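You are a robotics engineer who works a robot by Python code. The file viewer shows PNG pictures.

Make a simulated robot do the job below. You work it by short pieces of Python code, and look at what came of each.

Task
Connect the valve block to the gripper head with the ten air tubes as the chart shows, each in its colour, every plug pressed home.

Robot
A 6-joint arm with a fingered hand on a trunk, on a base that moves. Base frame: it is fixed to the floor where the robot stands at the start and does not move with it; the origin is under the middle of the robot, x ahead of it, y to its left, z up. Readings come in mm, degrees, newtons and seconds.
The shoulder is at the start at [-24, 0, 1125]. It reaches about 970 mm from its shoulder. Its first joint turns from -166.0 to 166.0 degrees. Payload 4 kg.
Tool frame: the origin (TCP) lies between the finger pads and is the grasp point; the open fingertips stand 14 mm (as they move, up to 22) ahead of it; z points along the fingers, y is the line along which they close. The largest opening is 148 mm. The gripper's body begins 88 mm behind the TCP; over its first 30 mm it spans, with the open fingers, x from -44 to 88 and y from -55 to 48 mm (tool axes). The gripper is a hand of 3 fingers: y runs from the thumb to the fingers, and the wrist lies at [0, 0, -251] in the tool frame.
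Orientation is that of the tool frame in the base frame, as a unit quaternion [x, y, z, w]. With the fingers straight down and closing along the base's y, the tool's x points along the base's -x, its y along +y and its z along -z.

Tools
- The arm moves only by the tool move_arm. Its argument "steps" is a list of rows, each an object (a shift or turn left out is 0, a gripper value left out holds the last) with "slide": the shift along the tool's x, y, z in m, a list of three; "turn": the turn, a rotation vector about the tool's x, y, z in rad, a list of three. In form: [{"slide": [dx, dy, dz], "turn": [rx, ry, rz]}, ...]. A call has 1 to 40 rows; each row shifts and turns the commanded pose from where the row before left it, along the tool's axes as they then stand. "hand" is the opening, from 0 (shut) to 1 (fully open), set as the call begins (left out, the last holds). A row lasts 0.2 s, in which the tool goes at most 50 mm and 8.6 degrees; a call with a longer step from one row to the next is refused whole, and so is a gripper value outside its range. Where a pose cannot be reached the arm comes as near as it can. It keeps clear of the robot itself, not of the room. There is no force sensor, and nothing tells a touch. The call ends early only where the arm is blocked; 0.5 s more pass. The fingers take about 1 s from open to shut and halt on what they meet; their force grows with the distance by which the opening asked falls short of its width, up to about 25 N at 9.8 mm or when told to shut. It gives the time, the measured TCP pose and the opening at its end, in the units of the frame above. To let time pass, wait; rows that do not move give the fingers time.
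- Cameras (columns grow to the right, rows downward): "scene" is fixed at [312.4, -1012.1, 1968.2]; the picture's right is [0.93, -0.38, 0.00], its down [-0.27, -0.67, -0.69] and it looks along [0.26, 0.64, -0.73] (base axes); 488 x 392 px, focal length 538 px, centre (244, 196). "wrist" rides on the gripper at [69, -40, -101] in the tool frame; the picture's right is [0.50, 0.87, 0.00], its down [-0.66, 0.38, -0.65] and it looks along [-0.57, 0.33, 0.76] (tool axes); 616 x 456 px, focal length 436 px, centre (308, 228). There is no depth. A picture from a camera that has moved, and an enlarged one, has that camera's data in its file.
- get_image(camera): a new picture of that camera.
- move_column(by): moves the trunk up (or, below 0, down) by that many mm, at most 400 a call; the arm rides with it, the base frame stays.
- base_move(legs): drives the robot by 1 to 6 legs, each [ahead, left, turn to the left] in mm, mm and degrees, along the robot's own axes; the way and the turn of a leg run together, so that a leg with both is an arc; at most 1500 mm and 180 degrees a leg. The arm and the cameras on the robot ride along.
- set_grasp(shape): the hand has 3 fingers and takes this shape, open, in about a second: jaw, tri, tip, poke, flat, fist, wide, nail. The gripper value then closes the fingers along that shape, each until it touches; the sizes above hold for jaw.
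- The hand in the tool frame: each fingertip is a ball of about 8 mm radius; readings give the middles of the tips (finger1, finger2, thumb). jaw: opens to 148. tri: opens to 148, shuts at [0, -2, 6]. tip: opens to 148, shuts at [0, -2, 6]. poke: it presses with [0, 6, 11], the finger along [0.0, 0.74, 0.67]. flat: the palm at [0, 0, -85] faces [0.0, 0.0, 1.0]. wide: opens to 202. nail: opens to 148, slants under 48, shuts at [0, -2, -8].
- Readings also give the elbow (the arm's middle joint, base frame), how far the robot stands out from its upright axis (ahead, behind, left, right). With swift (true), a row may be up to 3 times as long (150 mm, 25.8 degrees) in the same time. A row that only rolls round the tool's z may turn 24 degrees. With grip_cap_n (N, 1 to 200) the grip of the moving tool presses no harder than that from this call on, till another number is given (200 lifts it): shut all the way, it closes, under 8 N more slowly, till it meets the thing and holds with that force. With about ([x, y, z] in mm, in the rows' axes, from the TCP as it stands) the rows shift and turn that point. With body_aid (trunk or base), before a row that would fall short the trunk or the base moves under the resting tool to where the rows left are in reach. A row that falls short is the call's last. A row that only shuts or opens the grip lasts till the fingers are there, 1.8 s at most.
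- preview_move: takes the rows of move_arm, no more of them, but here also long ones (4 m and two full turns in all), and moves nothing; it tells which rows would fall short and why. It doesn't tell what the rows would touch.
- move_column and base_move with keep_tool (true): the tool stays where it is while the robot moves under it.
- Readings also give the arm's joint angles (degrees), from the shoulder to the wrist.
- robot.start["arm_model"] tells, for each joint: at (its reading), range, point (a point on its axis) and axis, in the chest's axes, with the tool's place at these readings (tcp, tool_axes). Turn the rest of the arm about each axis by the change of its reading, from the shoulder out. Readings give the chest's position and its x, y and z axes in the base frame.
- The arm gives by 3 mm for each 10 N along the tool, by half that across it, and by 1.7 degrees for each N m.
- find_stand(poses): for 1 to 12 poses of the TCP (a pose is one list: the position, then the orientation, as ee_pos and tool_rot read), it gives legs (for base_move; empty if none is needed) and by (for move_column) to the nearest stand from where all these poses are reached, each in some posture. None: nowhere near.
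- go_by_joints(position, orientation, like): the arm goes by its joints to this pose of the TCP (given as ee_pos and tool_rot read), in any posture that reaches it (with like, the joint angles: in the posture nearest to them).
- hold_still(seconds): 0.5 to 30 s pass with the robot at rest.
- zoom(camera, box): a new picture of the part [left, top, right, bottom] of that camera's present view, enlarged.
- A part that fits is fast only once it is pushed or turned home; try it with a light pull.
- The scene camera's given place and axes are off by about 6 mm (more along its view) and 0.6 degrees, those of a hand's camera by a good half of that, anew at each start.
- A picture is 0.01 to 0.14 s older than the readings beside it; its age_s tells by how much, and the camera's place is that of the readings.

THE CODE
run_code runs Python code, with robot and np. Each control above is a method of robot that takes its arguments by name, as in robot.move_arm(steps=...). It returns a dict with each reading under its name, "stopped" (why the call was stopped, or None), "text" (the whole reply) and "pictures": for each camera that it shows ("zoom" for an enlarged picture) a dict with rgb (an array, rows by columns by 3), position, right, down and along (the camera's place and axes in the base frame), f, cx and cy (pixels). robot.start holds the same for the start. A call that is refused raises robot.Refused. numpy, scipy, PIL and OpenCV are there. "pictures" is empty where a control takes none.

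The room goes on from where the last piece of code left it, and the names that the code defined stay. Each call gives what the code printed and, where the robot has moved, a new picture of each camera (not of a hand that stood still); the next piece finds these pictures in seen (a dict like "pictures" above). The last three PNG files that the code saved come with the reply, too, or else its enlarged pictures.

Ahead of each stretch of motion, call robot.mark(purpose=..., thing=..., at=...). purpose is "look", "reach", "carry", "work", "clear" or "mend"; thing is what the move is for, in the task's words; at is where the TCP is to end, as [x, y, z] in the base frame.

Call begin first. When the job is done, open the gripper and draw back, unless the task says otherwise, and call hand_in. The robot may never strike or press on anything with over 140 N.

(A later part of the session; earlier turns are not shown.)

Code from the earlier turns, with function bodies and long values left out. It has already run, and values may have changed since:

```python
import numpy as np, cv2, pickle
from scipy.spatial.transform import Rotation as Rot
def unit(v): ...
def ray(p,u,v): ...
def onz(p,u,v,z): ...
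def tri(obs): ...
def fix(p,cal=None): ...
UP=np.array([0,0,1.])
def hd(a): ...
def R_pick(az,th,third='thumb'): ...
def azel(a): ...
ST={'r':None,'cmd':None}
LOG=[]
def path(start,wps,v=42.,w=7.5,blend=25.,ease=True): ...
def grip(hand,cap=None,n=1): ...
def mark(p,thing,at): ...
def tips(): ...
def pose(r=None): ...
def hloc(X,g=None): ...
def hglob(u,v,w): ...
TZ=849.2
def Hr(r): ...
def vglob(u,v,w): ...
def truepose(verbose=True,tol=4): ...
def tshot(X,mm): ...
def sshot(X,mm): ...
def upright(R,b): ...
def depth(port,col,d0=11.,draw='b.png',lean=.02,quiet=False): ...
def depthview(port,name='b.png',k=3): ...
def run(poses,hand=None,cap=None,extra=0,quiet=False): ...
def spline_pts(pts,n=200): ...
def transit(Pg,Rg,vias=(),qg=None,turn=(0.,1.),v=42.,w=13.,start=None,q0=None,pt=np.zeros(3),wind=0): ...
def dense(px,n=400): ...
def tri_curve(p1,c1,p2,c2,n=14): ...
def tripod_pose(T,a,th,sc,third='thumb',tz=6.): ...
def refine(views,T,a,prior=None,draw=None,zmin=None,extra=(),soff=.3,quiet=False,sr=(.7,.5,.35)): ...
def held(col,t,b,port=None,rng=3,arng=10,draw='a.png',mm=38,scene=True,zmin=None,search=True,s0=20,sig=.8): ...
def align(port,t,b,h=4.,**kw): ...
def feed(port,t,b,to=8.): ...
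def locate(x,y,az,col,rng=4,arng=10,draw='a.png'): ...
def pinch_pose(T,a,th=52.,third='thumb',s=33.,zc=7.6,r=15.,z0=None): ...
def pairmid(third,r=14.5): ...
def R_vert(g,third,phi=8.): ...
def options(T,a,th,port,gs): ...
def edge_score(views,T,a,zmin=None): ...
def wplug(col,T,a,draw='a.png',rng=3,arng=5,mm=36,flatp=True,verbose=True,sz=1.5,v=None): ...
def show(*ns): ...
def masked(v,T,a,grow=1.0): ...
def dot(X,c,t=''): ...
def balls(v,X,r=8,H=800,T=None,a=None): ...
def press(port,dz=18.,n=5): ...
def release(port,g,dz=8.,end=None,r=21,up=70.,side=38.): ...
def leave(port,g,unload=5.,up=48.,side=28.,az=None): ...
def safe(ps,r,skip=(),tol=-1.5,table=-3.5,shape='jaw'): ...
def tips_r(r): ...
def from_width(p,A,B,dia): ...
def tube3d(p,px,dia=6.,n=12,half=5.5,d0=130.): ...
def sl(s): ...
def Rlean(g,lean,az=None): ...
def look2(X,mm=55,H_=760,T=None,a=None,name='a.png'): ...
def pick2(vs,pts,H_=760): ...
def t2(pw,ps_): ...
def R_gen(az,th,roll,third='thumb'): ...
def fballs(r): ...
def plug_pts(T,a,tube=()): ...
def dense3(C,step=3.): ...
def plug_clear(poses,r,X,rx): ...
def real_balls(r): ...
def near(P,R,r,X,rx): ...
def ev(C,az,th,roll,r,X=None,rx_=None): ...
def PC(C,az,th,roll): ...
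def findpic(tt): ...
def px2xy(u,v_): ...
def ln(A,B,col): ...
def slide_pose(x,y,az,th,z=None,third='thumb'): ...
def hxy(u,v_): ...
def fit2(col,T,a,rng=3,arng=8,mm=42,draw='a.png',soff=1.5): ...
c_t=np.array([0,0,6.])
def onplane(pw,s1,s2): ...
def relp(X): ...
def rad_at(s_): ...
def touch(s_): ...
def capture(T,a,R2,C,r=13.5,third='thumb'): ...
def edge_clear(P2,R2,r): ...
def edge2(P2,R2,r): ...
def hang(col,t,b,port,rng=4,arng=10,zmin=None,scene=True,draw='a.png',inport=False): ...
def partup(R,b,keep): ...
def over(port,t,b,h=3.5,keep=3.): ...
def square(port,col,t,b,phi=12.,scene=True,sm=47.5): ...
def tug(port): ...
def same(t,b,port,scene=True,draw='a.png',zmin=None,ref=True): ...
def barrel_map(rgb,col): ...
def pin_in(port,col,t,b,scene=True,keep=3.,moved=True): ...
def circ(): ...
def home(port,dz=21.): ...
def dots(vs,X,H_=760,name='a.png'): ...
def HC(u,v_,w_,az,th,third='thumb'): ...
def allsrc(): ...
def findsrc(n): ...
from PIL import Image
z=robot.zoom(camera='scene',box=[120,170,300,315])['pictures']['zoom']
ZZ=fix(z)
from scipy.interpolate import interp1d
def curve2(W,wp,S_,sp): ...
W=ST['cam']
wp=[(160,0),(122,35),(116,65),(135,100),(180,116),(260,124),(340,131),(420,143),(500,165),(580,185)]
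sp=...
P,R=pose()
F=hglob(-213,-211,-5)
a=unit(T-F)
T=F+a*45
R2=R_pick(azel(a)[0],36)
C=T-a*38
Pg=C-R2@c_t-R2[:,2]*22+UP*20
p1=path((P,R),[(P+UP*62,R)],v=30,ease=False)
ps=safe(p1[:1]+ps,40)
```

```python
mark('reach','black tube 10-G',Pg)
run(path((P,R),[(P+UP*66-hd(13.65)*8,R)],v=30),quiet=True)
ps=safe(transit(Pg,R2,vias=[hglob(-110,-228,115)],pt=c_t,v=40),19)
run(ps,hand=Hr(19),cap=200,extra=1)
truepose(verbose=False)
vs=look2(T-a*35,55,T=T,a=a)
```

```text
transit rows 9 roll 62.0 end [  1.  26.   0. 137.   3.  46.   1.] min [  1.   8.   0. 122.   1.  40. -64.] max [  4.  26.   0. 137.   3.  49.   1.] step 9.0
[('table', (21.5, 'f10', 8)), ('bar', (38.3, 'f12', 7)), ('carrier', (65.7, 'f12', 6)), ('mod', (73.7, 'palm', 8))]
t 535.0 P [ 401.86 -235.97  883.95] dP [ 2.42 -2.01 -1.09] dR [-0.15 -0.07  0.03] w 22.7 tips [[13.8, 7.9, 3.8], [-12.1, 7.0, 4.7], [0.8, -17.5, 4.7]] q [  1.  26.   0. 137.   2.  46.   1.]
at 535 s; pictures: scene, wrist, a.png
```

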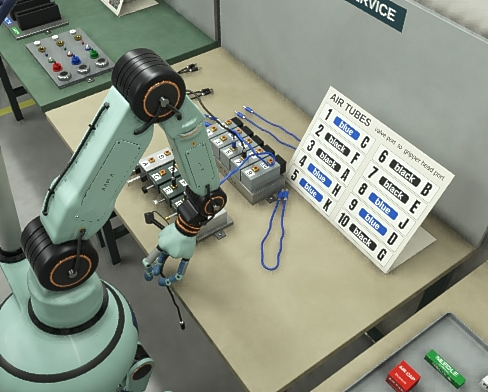

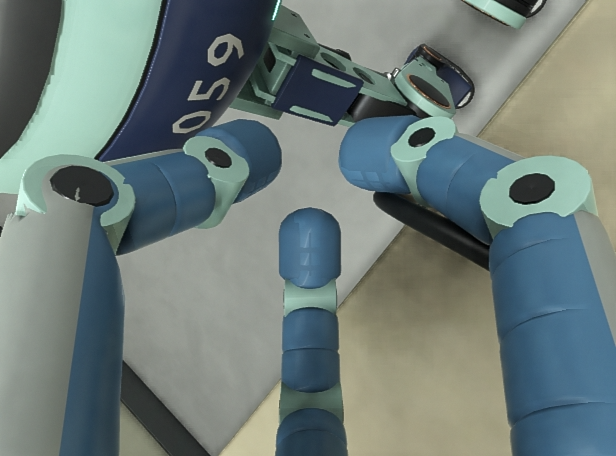

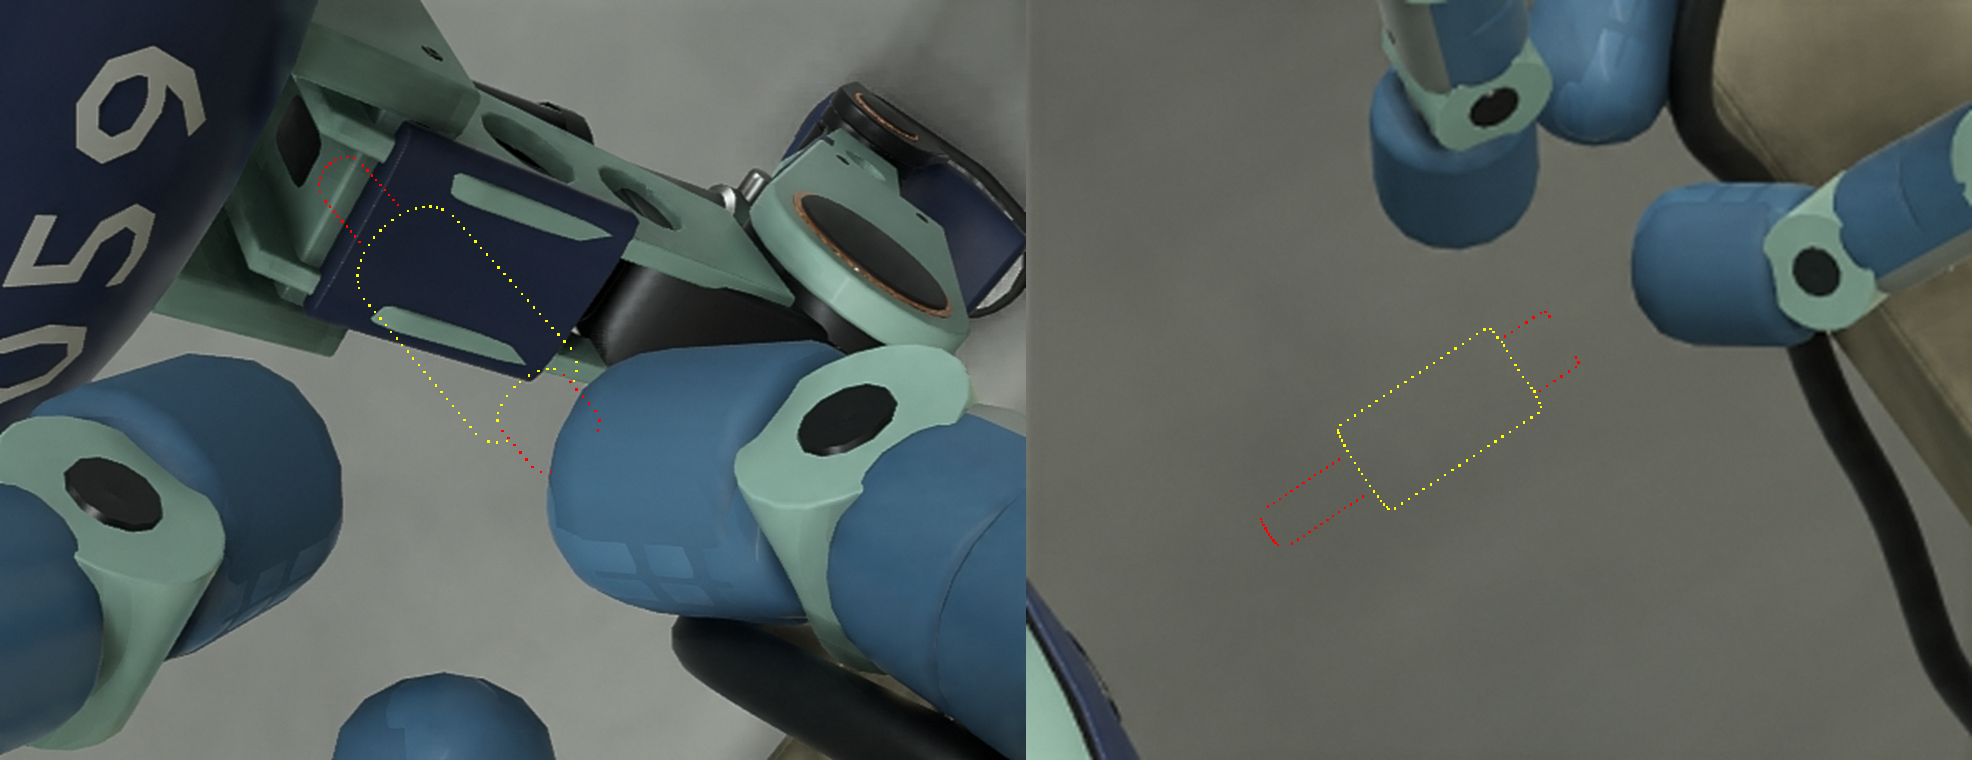

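```python
z=robot.zoom(camera='scene',box=[100,170,300,331])['pictures']['zoom']; Image.fromarray(z['rgb']).resize((1464,1176),Image.LANCZOS).save('a.png'); ZZ=fix(z)
for l in LOG[-2:]: print({k:l[k] for k in l if k in('time','ee_pos','fingertips','stopped')})
print([hloc(p[0]+p[1]@c_t).round() for p in ps])
```

```text
{'stopped': None, 'time': 532.5, 'ee_pos': [616.5, -220.1, 983.8], 'fingertips': [[62.5, 35.0, 6.5], [-62.4, 36.4, 5.4], [0.0, -71.2, 6.0]]}
{'stopped': None, 'time': 535.0, 'ee_pos': [401.5, -235.8, 885.3], 'fingertips': [[13.8, 7.9, 3.8], [-12.1, 7.0, 4.7], [0.8, -17.5, 4.7]]}
[array([  -1., -246.,  128.]), array([ -28., -242.,  125.]), array([ -62., -236.,  120.]), array([ -95., -231.,  112.]), array([-125., -225.,   97.]), array([-153., -221.,   78.]), array([-179., -216.,   55.]), array([-200., -213.,   37.]), array([-207., -211.,   31.])]
at 535 s; pictures: a.png
```

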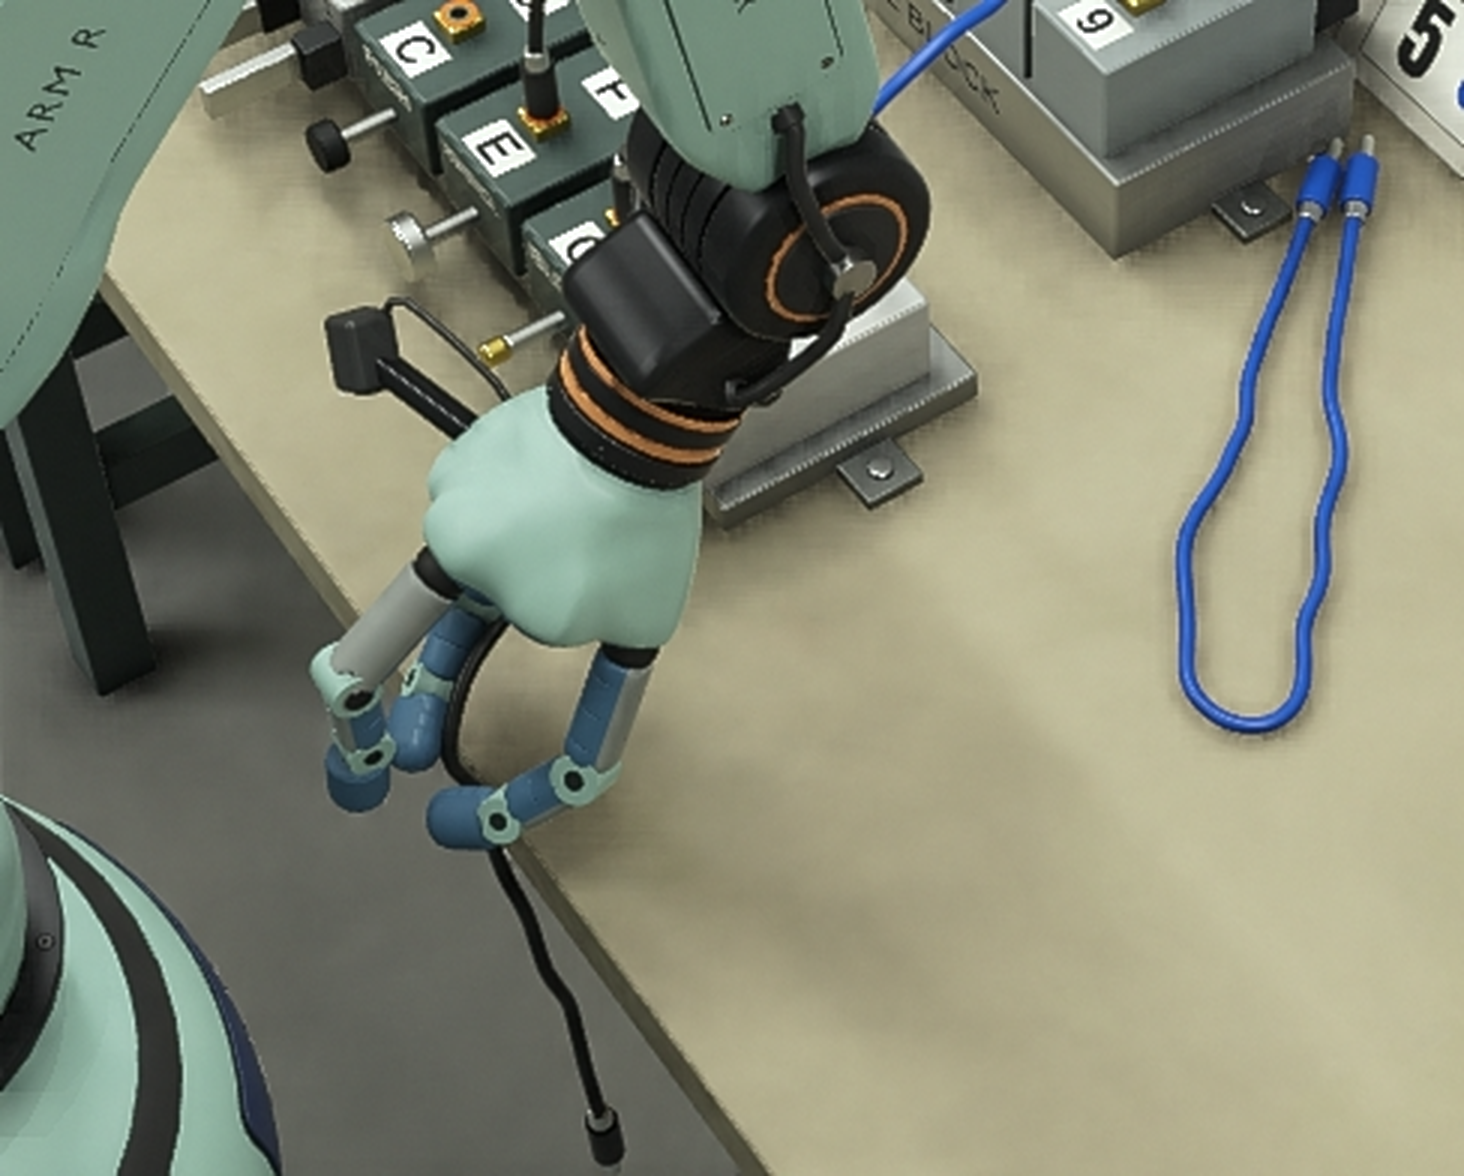

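```python
truepose(); W=ST['cam']
sp=np.array([(505,620),(478,650),(458,690),(450,735),(456,765),(478,800),(497,850),(530,920),(548,975),(570,1010),(585,1070),(600,1115)])/3.
o=curve2(W,[(378,203),(400,210),(430,226),(460,243),(486,258)],ZZ,sp)
print(hloc(tips()))
vs=look2(hglob(-150,-190,30),110)
```

```text
no ports seen
(378, 203) [[-185.0, -204.0, 30.0], [-187.0, -210.0, 17.0]] 0.0
(400, 210) [[-178.0, -197.0, 38.0], [-184.0, -225.0, -20.0]] 0.0
(430, 226) [[-170.0, -193.0, 44.0]] 0.1
(460, 243) [[-162.0, -190.0, 47.0]] 0.1
(486, 258) [[-157.0, -189.0, 49.0]] 0.1
[[-196.31 -200.78   27.  ]
 [-199.42 -226.53   26.87]
 [-218.27 -212.2    41.22]]
at 535 s; pictures: a.png
```

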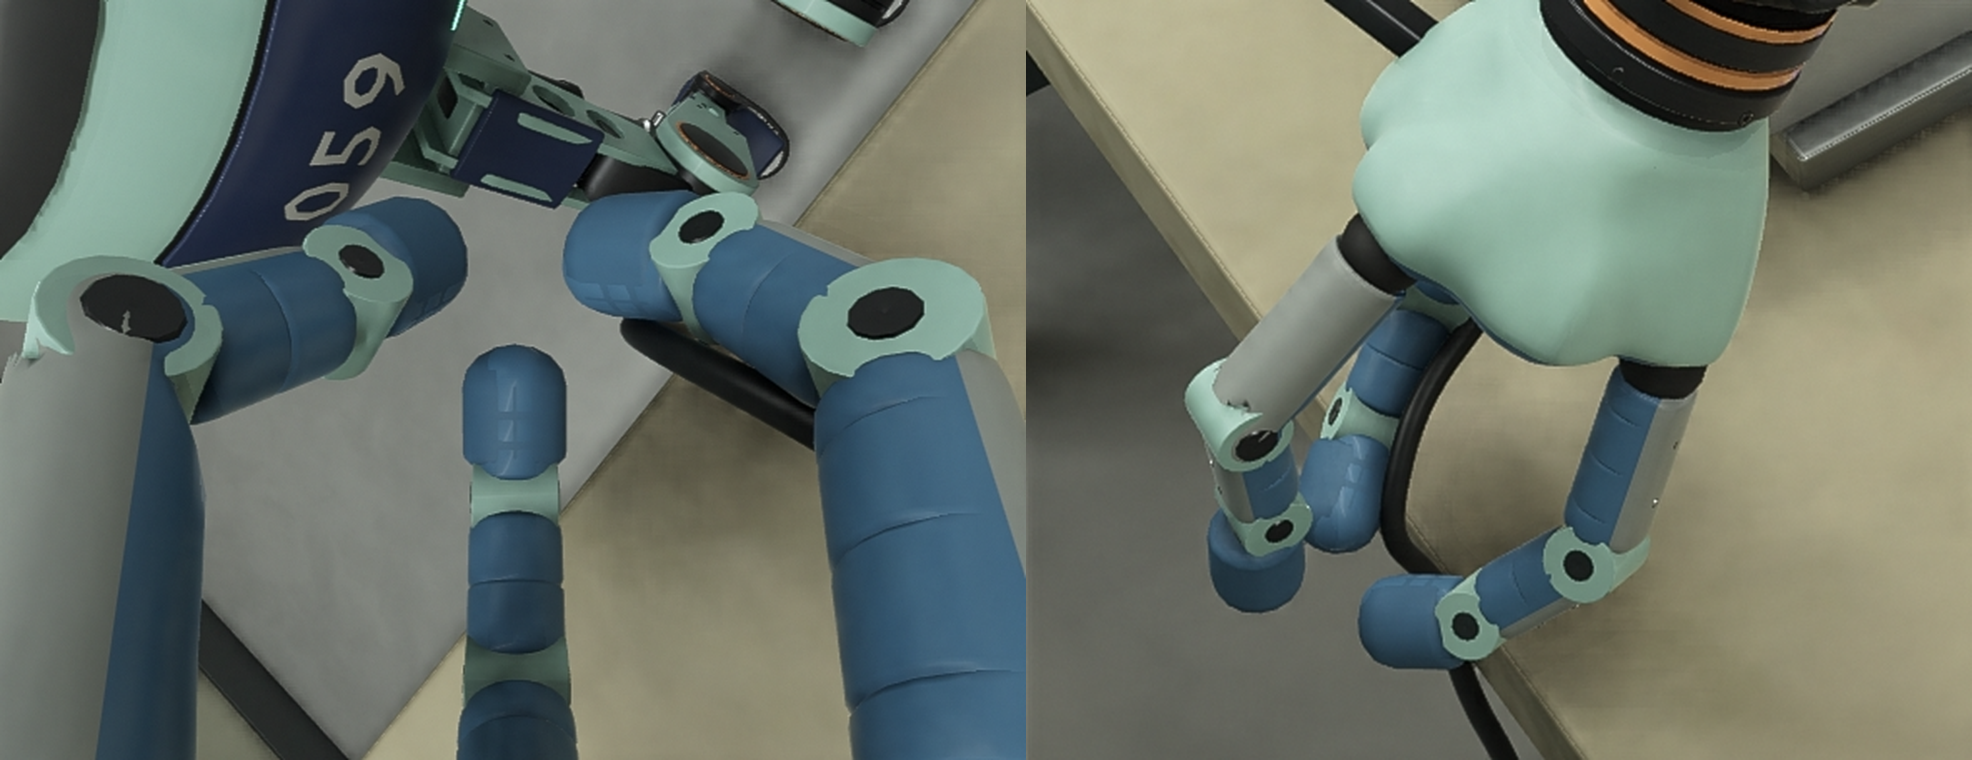

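```python
P,R=pose(); ST['cmd']=(P,R)
Rg=R_pick(266,0.01); Cg=hglob(-108,-150,125)
mark('mend','black tube 10-G',Cg-Rg@c_t)
ps=safe(path((P,R),[(P+hd(103.65)*12+UP*6,R)],v=6),50)
run(ps,hand=Hr(50),cap=200,quiet=True)
vs=look2(hglob(-150,-190,30),110)
```

```text
[('table', (5.8, 'f10', 0)), ('bar', (18.1, 'f12', 1)), ('carrier', (55.8, 'f12', 0)), ('mod', (70.8, 'f12', 1))]
at 536 s; pictures: scene, wrist, a.png
```

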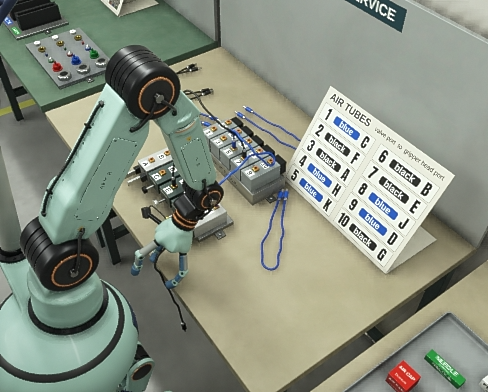

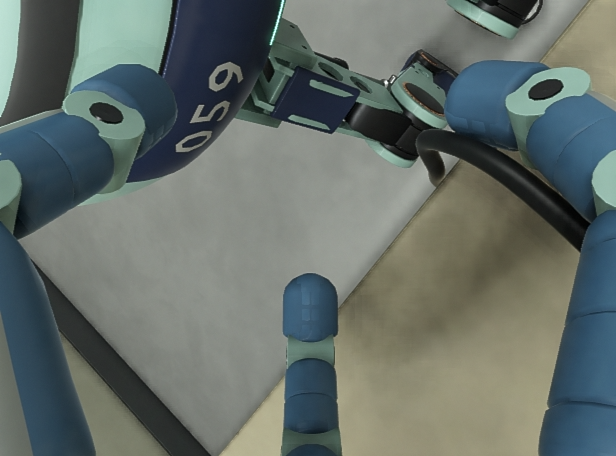

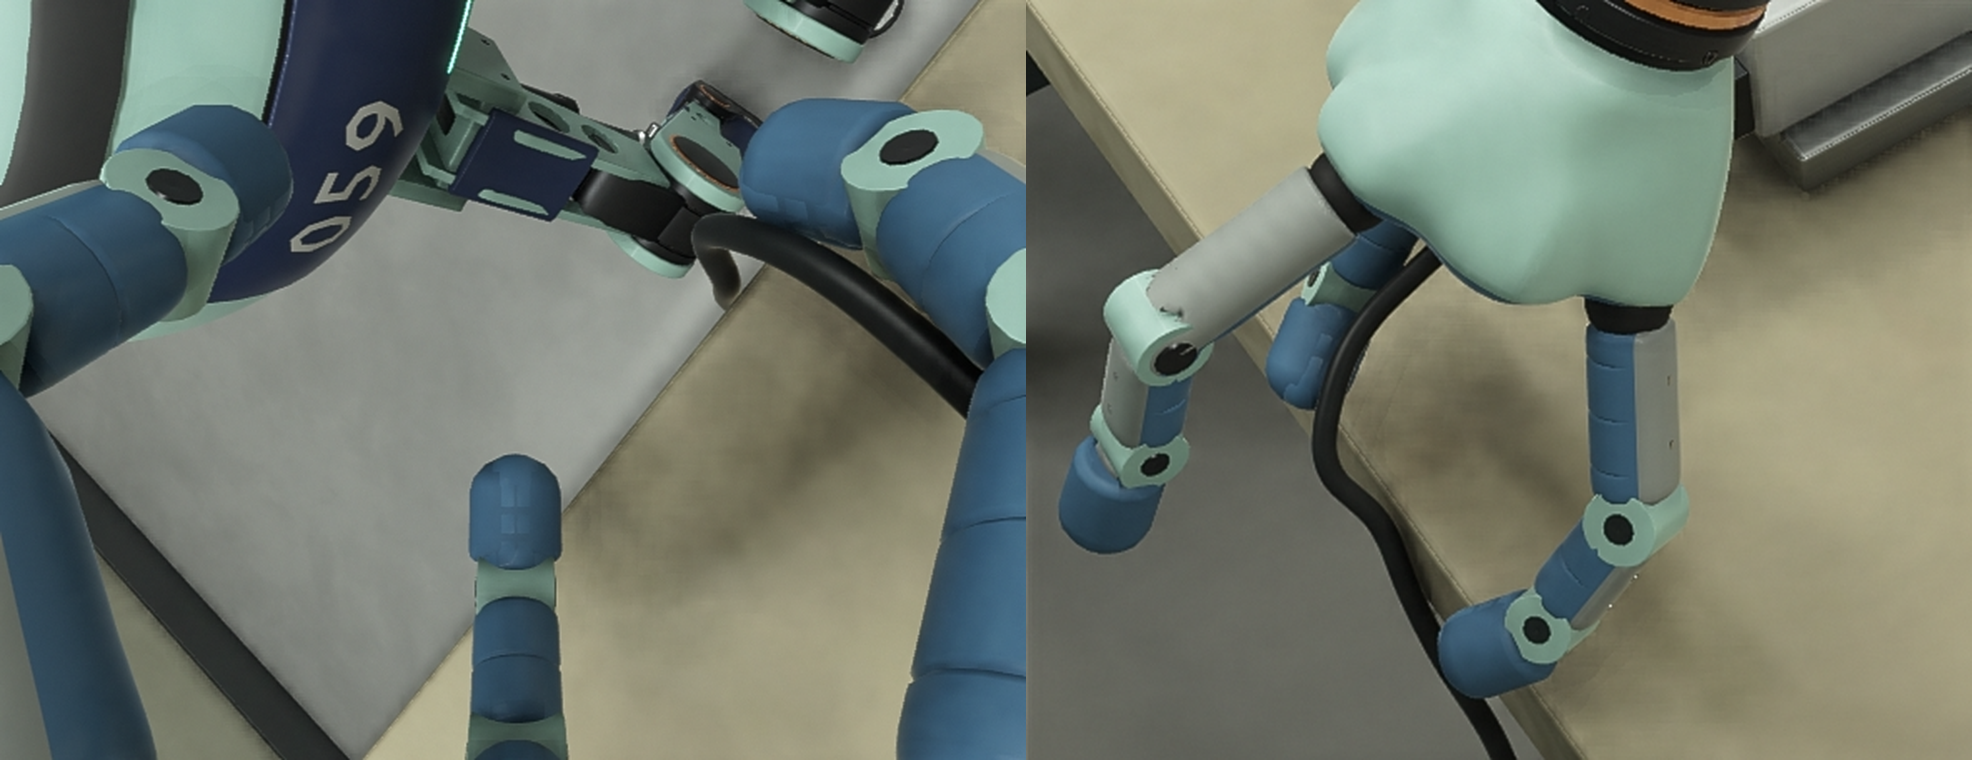

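```python
k1=vs[1]['rgb'].shape[0]/760; k0=vs[0]['rgb'].shape[0]/760; w0=int(vs[0]['rgb'].shape[1]/k0)
sp=(np.array([(1435,262),(1385,298),(1350,340),(1330,395),(1325,450),(1338,485),(1378,520),(1402,570),(1428,635)])-[w0,0])*k1
o=curve2(vs[0],np.array([(720,280),(705,245),(740,232),(790,252),(850,290),(910,338),(965,385)])*k0,vs[1],sp)
print(hloc(tips()))
P,R=pose(); nm,Cb,rad=real_balls(50); Wb=hloc(P+Cb@R.T)
for n_,w_ in zip(nm,Wb):
    if n_[:2]=='f1': print(n_,w_.round())
```

```text
(np.float64(432.0), np.float64(168.0)) [[-180.0, -172.0, 39.0], [-184.0, -186.0, -0.0]] 0.0
(np.float64(423.0), np.float64(147.0)) [[-188.0, -175.0, 21.0], [-189.0, -177.0, 14.0]] 0.0
(np.float64(444.0), np.float64(139.2)) [[-184.0, -170.0, 21.0], [-187.0, -175.0, 1.0]] 0.0
(np.float64(474.0), np.float64(151.2)) [[-175.0, -165.0, 33.0], [-178.0, -181.0, -31.0]] 0.0
(np.float64(510.0), np.float64(174.0)) [[-166.0, -162.0, 39.0]] 0.0
(np.float64(546.0), np.float64(202.79999999999998)) [[-156.0, -162.0, 42.0]] 0.1
(np.float64(579.0), np.float64(231.0)) [[-148.0, -162.0, 44.0]] 1.5
[[-183.69 -159.26   21.49]
 [-189.07 -245.19   21.92]
 [-247.47 -197.46   65.9 ]]
f10 [-184. -159.   22.]
f11 [-180. -157.   24.]
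f11 [-177. -155.   26.]
f11 [-173. -153.   29.]
f11 [-170. -151.   31.]
f12 [-166. -149.   33.]
f12 [-163. -148.   37.]
f12 [-160. -147.   40.]
f12 [-156. -146.   43.]
f12 [-153. -145.   47.]
f12 [-149. -144.   50.]
f13 [-146. -143.   53.]
f13 [-145. -147.   60.]
f13 [-143. -152.   67.]
f13 [-142. -156.   73.]
f13 [-141. -161.   80.]
f13 [-139. -166.   87.]
f13 [-138. -170.   93.]
f13 [-137. -175.  100.]
at 536 s; pictures: none, as the robot has not moved
```

```python
P,R=pose(); ST['cmd']=(P,R); f1=np.array(ST['r']['fingertips'][0])
Rg=R_pick(120+13.65+120,0.01); Pg=hglob(-148,-160,14)-Rg@f1
ps=safe(transit(Pg,Rg,pt=f1,v=10,w=11),50)
mark('mend','black tube 10-G',Pg)
run(ps,extra=1)
print(hloc(tips()))
vs=look2(hglob(-135,-185,35),80)
```

```text
roll -64.0 fails 22.2 [ -3.  16.   0. 137.  -3.   8. -54.] [ -1.  24.   0. 147.   4.  47.   2.]
roll 296.0 fails 141.5 [-19.  16.   0. 137.  -9.  10.   2.] [ -1.  24.   0. 147.  11.  47. 172.]
Traceback (most recent call last):
  File "code330", line 3, in <module>
    ps=safe(transit(Pg,Rg,pt=f1,v=10,w=11),50)
            ~~~~~~~^^^^^^^^^^^^^^^^^^^^^^^
RuntimeError: no way
at 536 s; pictures: none, as the robot has not moved
```

```python
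def lean(R0,az,th): return Rot.from_rotvec(np.cross(-UP,hd(az))*np.radians(th)).as_matrix()@R0
Rg=lean(R_pick(120+13.65+120,0.01),193,10); print(Rg[:,2]); Pg=hglob(-148,-160,17)-Rg@f1
ps=safe(transit(Pg,Rg,pt=f1,v=10,w=11),50)
print(hloc(Pg+np.array(ST['r']['fingertips'])@Rg.T).round())
mark('mend','black tube 10-G',Pg)
run(ps,extra=1)
print(hloc(tips()))
vs=look2(hglob(-135,-185,35),80)
```

```text
[-0.17 -0.04 -0.98]
transit rows 9 roll -64.0 end [ -3.  19.   0. 141.   0.  22. -58.] min [ -3.  19.   0. 137.   0.  22. -58.] max [ -1.  24.   0. 141.   4.  47.   2.] step 9.0
[('table', (-9.8, 'f20', 5)), ('bar', (21.5, 'f12', 0)), ('plate', (24.9, 'f20', 8)), ('mod', (34.9, 'f22', 8))]
Traceback (most recent call last):
  File "code331", line 3, in <module>
    ps=safe(transit(Pg,Rg,pt=f1,v=10,w=11),50)
  File "code195", line 4, in safe
    if bad: raise RuntimeError('too close %s'%bad)
            ^^^^^^^^^^^^^^^^^^^^^^^^^^^^^^^^^^^^^^
RuntimeError: too close [('table', (-9.8, 'f20', 5))]
at 536 s; pictures: none, as the robot has not moved
```

```python
Rg=lean(R_pick(120+13.65+120,0.01),240,13); Pg=hglob(-142,-160,21)-Rg@f1
ps=transit(Pg,Rg,vias=[hglob(-163,-160,26)],pt=f1,v=10,w=11)
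print([hloc(p[0]+np.array(ST['r']['fingertips'])@p[1].T)[:,2].round() for p in ps]); print(hloc(Pg+np.array(ST['r']['fingertips'])@Rg.T).round())
safe(ps,50)
mark('mend','black tube 10-G',Pg)
run(ps,extra=1)
print(hloc(tips()))
vs=look2(hglob(-135,-185,35),80)
```

```text
transit rows 9 roll -61.0 end [-11.  18.   0. 140. -21.  26. -30.] min [-11.  18.   0. 137. -21.  26. -30.] max [ -2.  24.   0. 140.   4.  47.   2.] step 6.0
[array([22., 21., 64.]), array([23., 18., 60.]), array([24., 16., 55.]), array([25., 15., 50.]), array([25., 14., 45.]), array([24., 15., 41.]), array([23., 15., 37.]), array([21., 16., 36.]), array([21., 17., 35.])]
[[-142. -160.   21.]
 [ -68. -203.   17.]
 [-142. -245.   35.]]
[('table', (4.0, 'f20', 4)), ('bar', (18.7, 'f10', 8)), ('plate', (25.9, 'f20', 8)), ('mod', (28.2, 'f22', 8))]
t 538.5 P [ 482.51 -203.96  877.37] dP [ 0.69 -0.07 -2.09] dR [ 0.16  0.08 -0.2 ] w 83.7 tips [[42.9, 25.1, 6.2], [-43.2, 25.4, 5.7], [0.3, -50.3, 6.3]] q [-10.  18.   0. 140. -20.  26. -31.]
[[-141.21 -160.12   19.06]
 [ -66.93 -203.46   14.73]
 [-141.2  -245.6    32.94]]
at 539 s; pictures: scene, wrist, a.png
```

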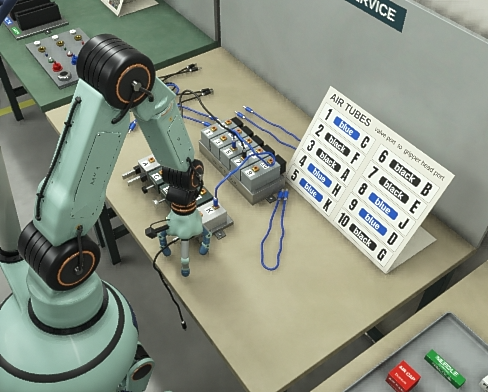

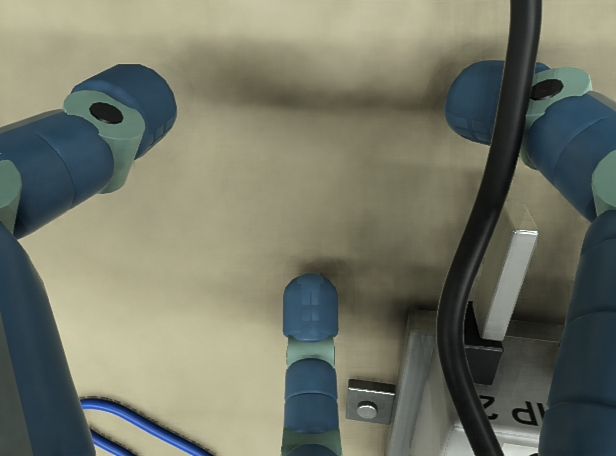

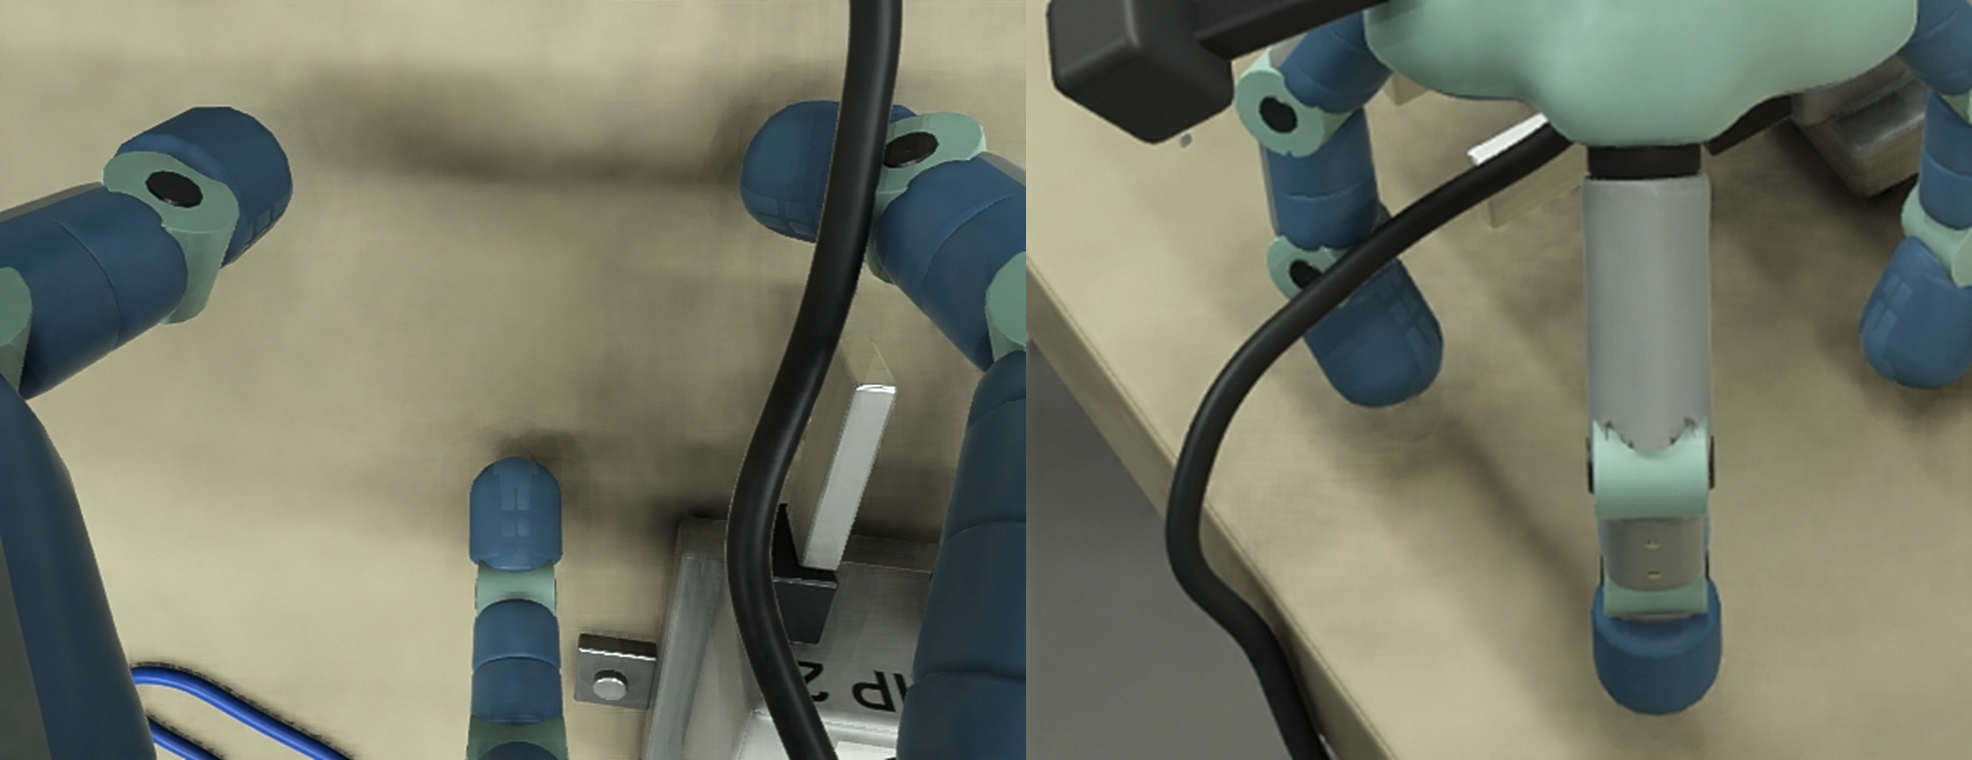

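```python
P,R=pose(); ST['cmd']=(P,R)
run([(P+UP*2,R),(P+UP*4,R),(P+UP*6,R)],hand=0,cap=8,extra=2,quiet=True)
Rg=R_pick(283,0.01); Pg=hglob(12,-245,18)-Rg@c_t
ps=safe(transit(Pg,Rg,vias=[hglob(-55,-228,42)],v=18,pt=c_t),8)
mark('mend','black tube 10-G',Pg)
run(ps,extra=1)
z=robot.zoom(camera='scene',box=[120,170,300,315])['pictures']['zoom']; Image.fromarray(z['rgb']).resize((976,784),Image.LANCZOS).save('a.png'); ZZ=fix(z)
```

```text
transit rows 11 roll -30.0 end [  4.  24.   0. 125.   1.  23. -94.] min [-11.  17.   0. 125. -19.  23. -94.] max [  4.  24.   0. 140.   1.  27. -31.] step 7.0
[('table', (8.5, 'f10', 10)), ('bar', (23.5, 'f11', 0)), ('mod', (31.5, 'f22', 0)), ('carrier', (36.5, 'f11', 2))]
t 543.1 P [ 615.99 -215.77  874.33] dP [-0.56 -0.27  1.13] dR [ 0.21  0.16 -0.28] w 0.0 tips [[5.9, 6.0, 8.1], [-7.3, 5.2, 7.9], [0.9, -4.2, 7.7]] q [  4.  24.   0. 125.   2.  24. -95.]
at 545 s; pictures: scene, wrist, a.png
```

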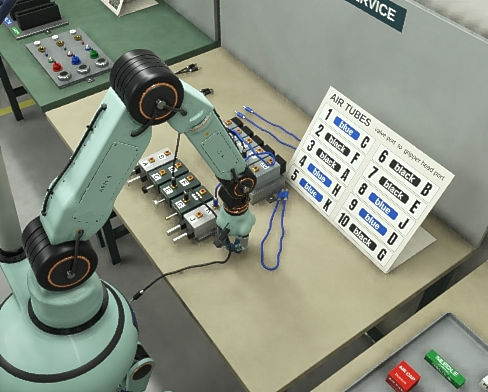

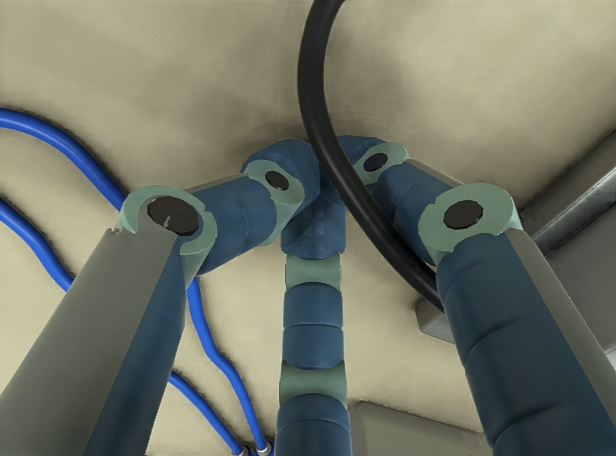

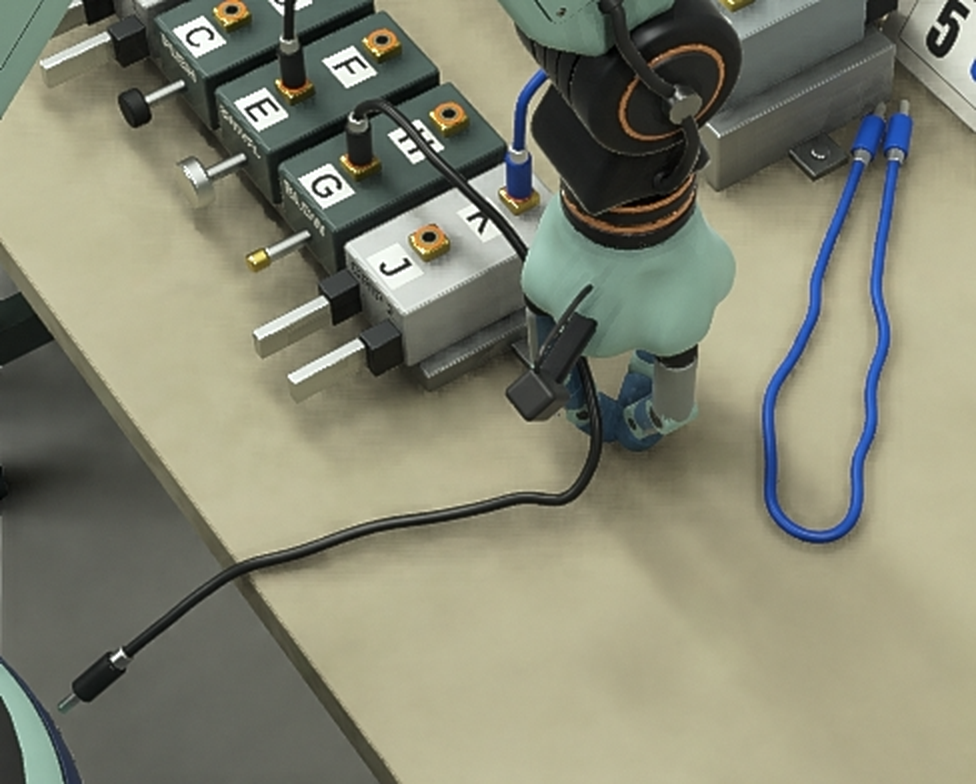

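```python
P,R=pose(); ST['cmd']=(P,R)
safe([(P,R)],48)
mark('clear','black tube 10-G',P)
grip(Hr(48),200)
z=robot.zoom(camera='scene',box=[120,170,300,315])['pictures']['zoom']; Image.fromarray(z['rgb']).resize((976,784),Image.LANCZOS).save('a.png'); ZZ=fix(z)
```

```text
[('table', (9.4, 'th0', 0)), ('tabR', (27.6, 'f10', 0)), ('plate', (41.3, 'f10', 0)), ('mod', (41.6, 'f12', 0))]
t 546.5 P [ 615.93 -215.83  874.22] dP [-0.06 -0.06 -0.11] dR [ 0.03  0.04 -0.  ] w 79.8 tips [[41.5, 24.1, 6.1], [-42.1, 23.6, 5.7], [0.0, -48.9, 5.6]] q [  4.  24.   0. 125.   2.  24. -95.]
at 547 s; pictures: scene, wrist, a.png
```

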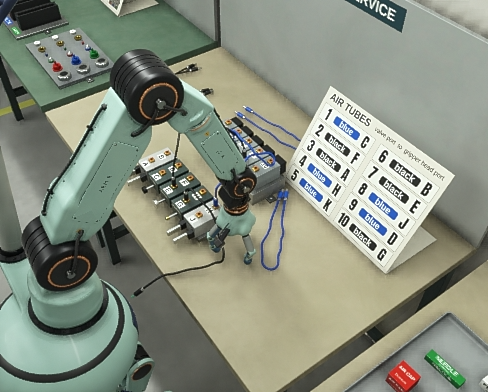

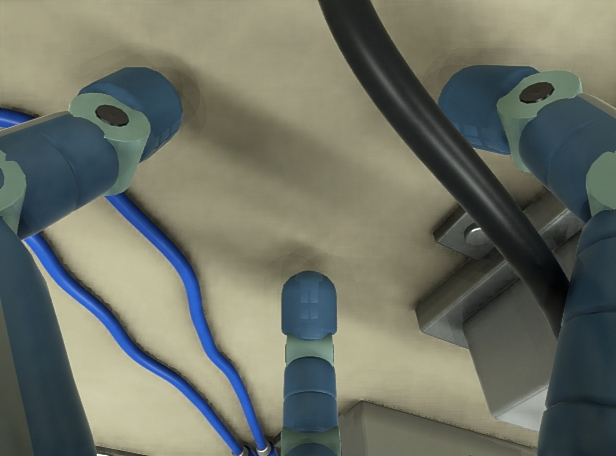

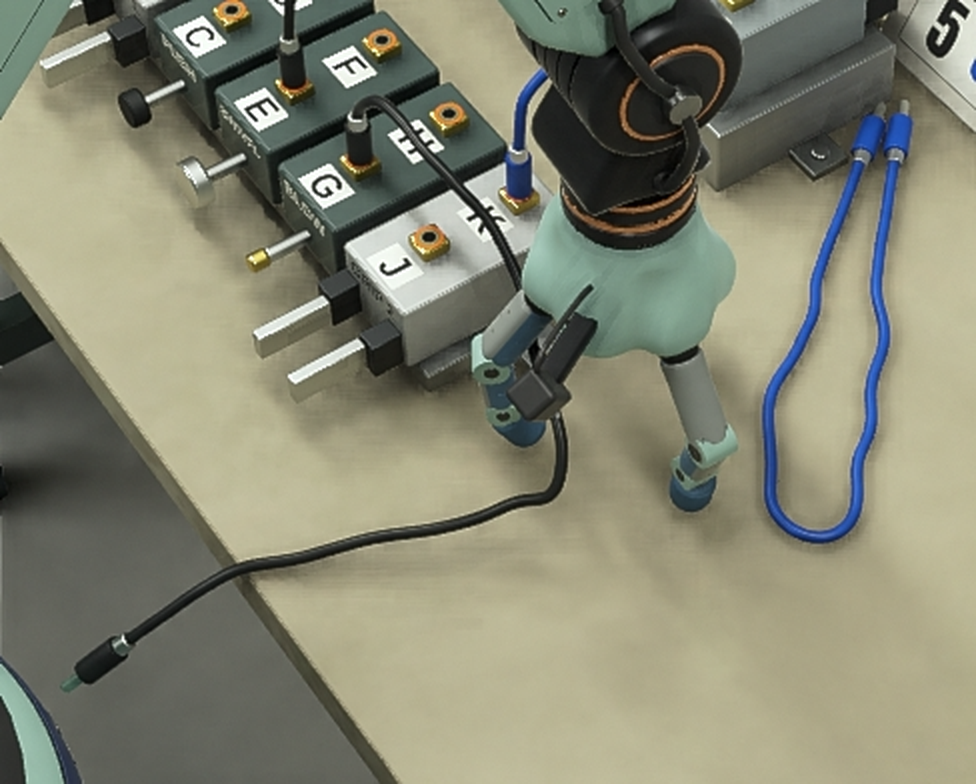

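```python
P,R=pose(); ST['cmd']=(P,R)
ps=safe(path((P,R),[(P+hd(195)*12+UP*4,R)],v=5),80)
mark('clear','black tube 10-G',ps[-1][0])
run(ps,hand=1.0,cap=200,extra=1)
z=robot.zoom(camera='scene',box=[120,170,300,315])['pictures']['zoom']; Image.fromarray(z['rgb']).resize((976,784),Image.LANCZOS).save('a.png'); ZZ=fix(z)
```

```text
[('table', (9.7, 'th0', 0)), ('plate', (26.0, 'f10', 0)), ('mod', (31.3, 'f11', 0)), ('carrier', (33.0, 'f11', 0))]
t 548.2 P [ 604.95 -219.81  879.32] dP [ 0.61 -0.88  1.1 ] dR [-0.19  0.02  0.04] w 147.2 tips [[70.9, 40.9, 6.3], [-70.8, 40.8, 6.7], [-0.3, -81.9, 5.7]] q [  4.  22.   0. 127.   2.  23. -95.]
at 548 s; pictures: scene, wrist, a.png
```

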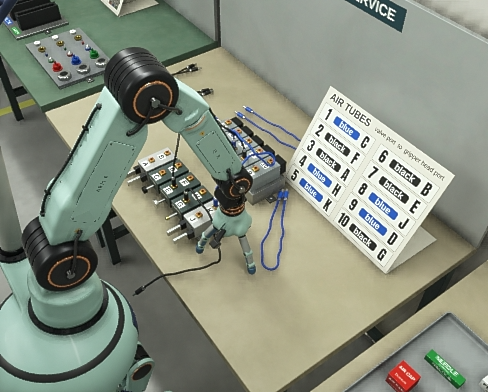

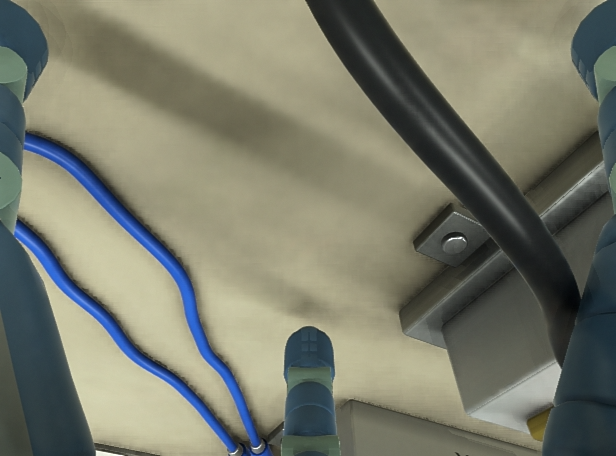

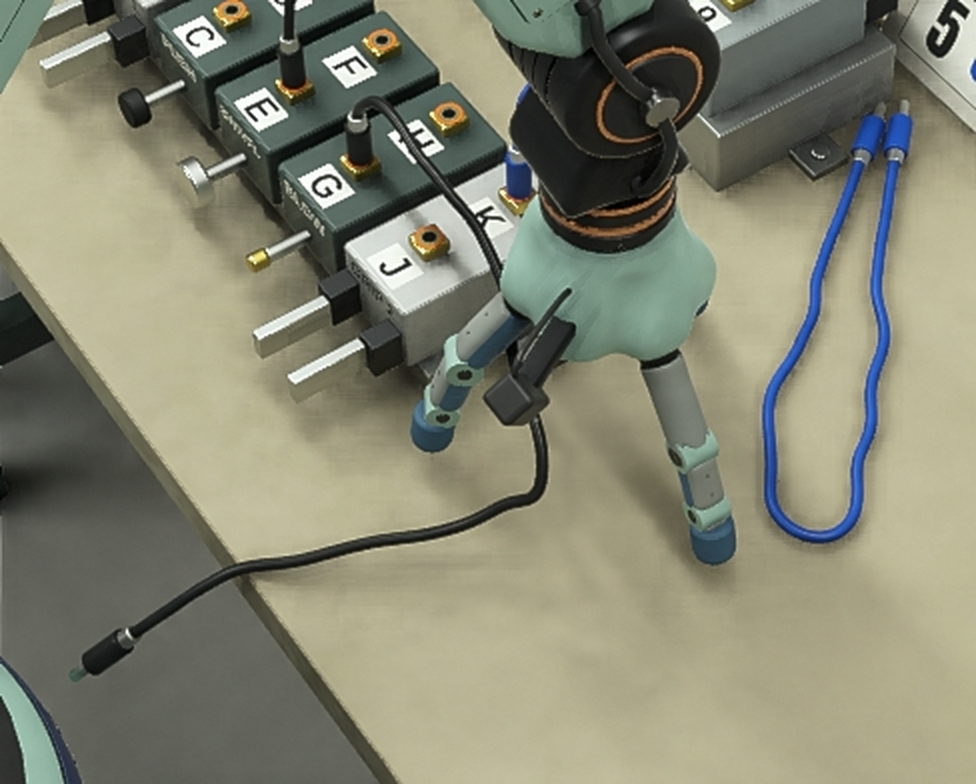

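```python
P,R=pose(); ST['cmd']=(P,R)
ps=safe(path((P,R),[(P+hd(195)*6+UP*45,R)],v=14),82)
mark('clear','black tube 10-G',ps[-1][0])
run(ps,extra=1)
z=robot.zoom(camera='scene',box=[120,170,300,315])['pictures']['zoom']; Image.fromarray(z['rgb']).resize((976,784),Image.LANCZOS).save('a.png'); ZZ=fix(z)
```

```text
[('table', (19.0, 'f20', 0)), ('plate', (31.3, 'f10', 0)), ('carrier', (34.4, 'f11', 0)), ('mod', (37.1, 'f11', 0))]
t 549.7 P [ 599.17 -220.32  924.57] dP [0.01 1.04 0.25] dR [0.09 0.03 0.03] w 147.2 tips [[70.9, 40.9, 6.3], [-70.8, 40.8, 6.7], [-0.3, -81.9, 5.7]] q [  4.  16.   0. 127.   1.  30. -94.]
at 550 s; pictures: scene, wrist, a.png
```

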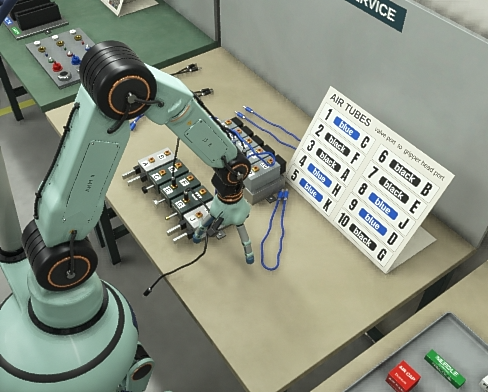

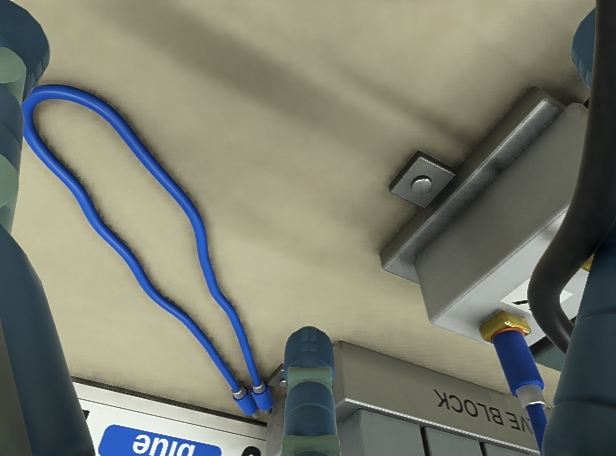

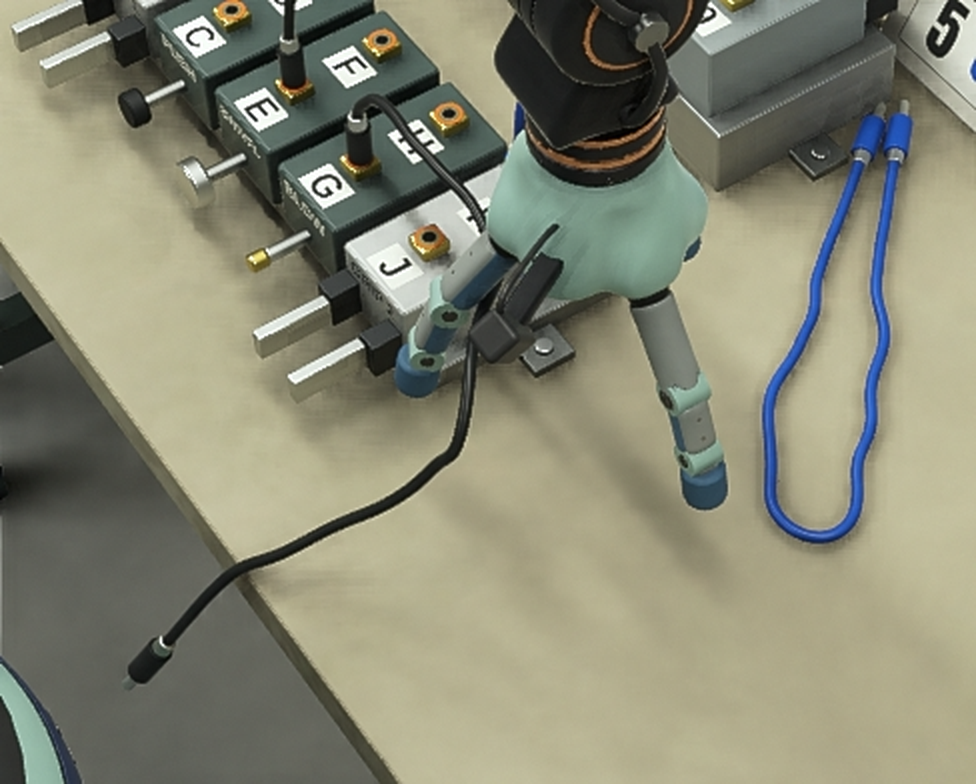

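```python
truepose(); W=ST['cam']
sp=np.array([(358,105),(380,100),(420,140),(460,190),(485,230),(487,280),(472,350),(467,400),(457,450),(420,478),(380,507),(330,528),(280,555),(240,568),(200,605),(168,642)])/2.
o=curve2(W,[(566,340),(548,305),(550,275),(580,235),(603,190),(610,120),(612,40)],ZZ,sp)
P,R=pose(); nm,Cb,rad=real_balls(82); Wb=hloc(P+Cb@R.T)
print([w_.round().tolist() for n_,w_ in zip(nm,Wb) if n_[:2]=='f1'][::2])
for (u,v_),zs in [((457,450),(40,60,80,100)),((380,507),(10,30,50)),((240,568),(3,8,15)),((168,642),(0,-15,-30,-45)),((128,686),(-20,-40,-60))]:
    print((u,v_),[hloc(onz(ZZ,u/2,v_/2,TZ+z_)).round() for z_ in zs])
```

```text
no ports seen
(566, 340) [[-20.0, -173.0, 108.0]] 1.4
(548, 305) [[-5.0, -144.0, 75.0], [-12.0, -157.0, 85.0]] 0.0
(550, 275) [[76.0, 55.0, -94.0], [-33.0, -193.0, 105.0]] 0.1
(580, 235) [[-53.0, -222.0, 125.0]] 0.1
(603, 190) [[-62.0, -234.0, 132.0]] 0.2
(610, 120) [[-69.0, -242.0, 131.0]] 0.2
(612, 40) [[-75.0, -248.0, 130.0]] 0.3
[[-76.0, -204.0, 70.0], [-81.0, -201.0, 78.0], [-85.0, -198.0, 85.0], [-88.0, -197.0, 93.0], [-88.0, -197.0, 103.0], [-88.0, -197.0, 112.0], [-81.0, -201.0, 123.0], [-67.0, -209.0, 136.0], [-53.0, -218.0, 149.0], [-38.0, -226.0, 161.0]]
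(457, 450) [array([ -75., -227.,   40.]), array([ -82., -240.,   60.]), array([ -89., -254.,   80.]), array([ -97., -267.,  100.])]
(380, 507) [array([-111., -214.,   10.]), array([-117., -227.,   30.]), array([-124., -241.,   50.])]
(240, 568) [array([-180., -202.,    3.]), array([-181., -205.,    8.]), array([-183., -210.,   15.])]
(168, 642) [array([-226., -216.,    0.]), array([-222., -206.,  -15.]), array([-219., -197.,  -30.]), array([-216., -187.,  -45.])]
(128, 686) [array([-248., -213.,  -20.]), array([-244., -201.,  -40.]), array([-240., -188.,  -60.])]
at 550 s; pictures: none, as the robot has not moved
```

```python
P,R=pose(); ST['cmd']=(P,R)
ps=safe(path((P,R),[(P+hd(180)*48+UP*22,R)],v=10),82)
mark('clear','black tube 10-G',ps[-1][0])
run(ps,extra=1)
z=robot.zoom(camera='scene',box=[110,160,290,305])['pictures']['zoom']; Image.fromarray(z['rgb']).resize((976,784),Image.LANCZOS).save('a.png'); ZZ=fix(z)
```

```text
[('mod', (38.9, 'f20', 2)), ('plugK', (44.3, 'f21', 6)), ('carrier', (46.6, 'f10', 0)), ('fitK', (52.9, 'f20', 6))]
t 551.5 P [ 551.32 -220.84  943.3 ] dP [ 0.16 -0.51 -3.27] dR [-0.05 -0.08 -0.13] w 147.2 tips [[70.9, 40.9, 6.3], [-70.8, 40.8, 6.7], [-0.3, -81.9, 5.7]] q [  3.   8.   0. 135.   1.  29. -93.]
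at 552 s; pictures: scene, wrist, a.png
```

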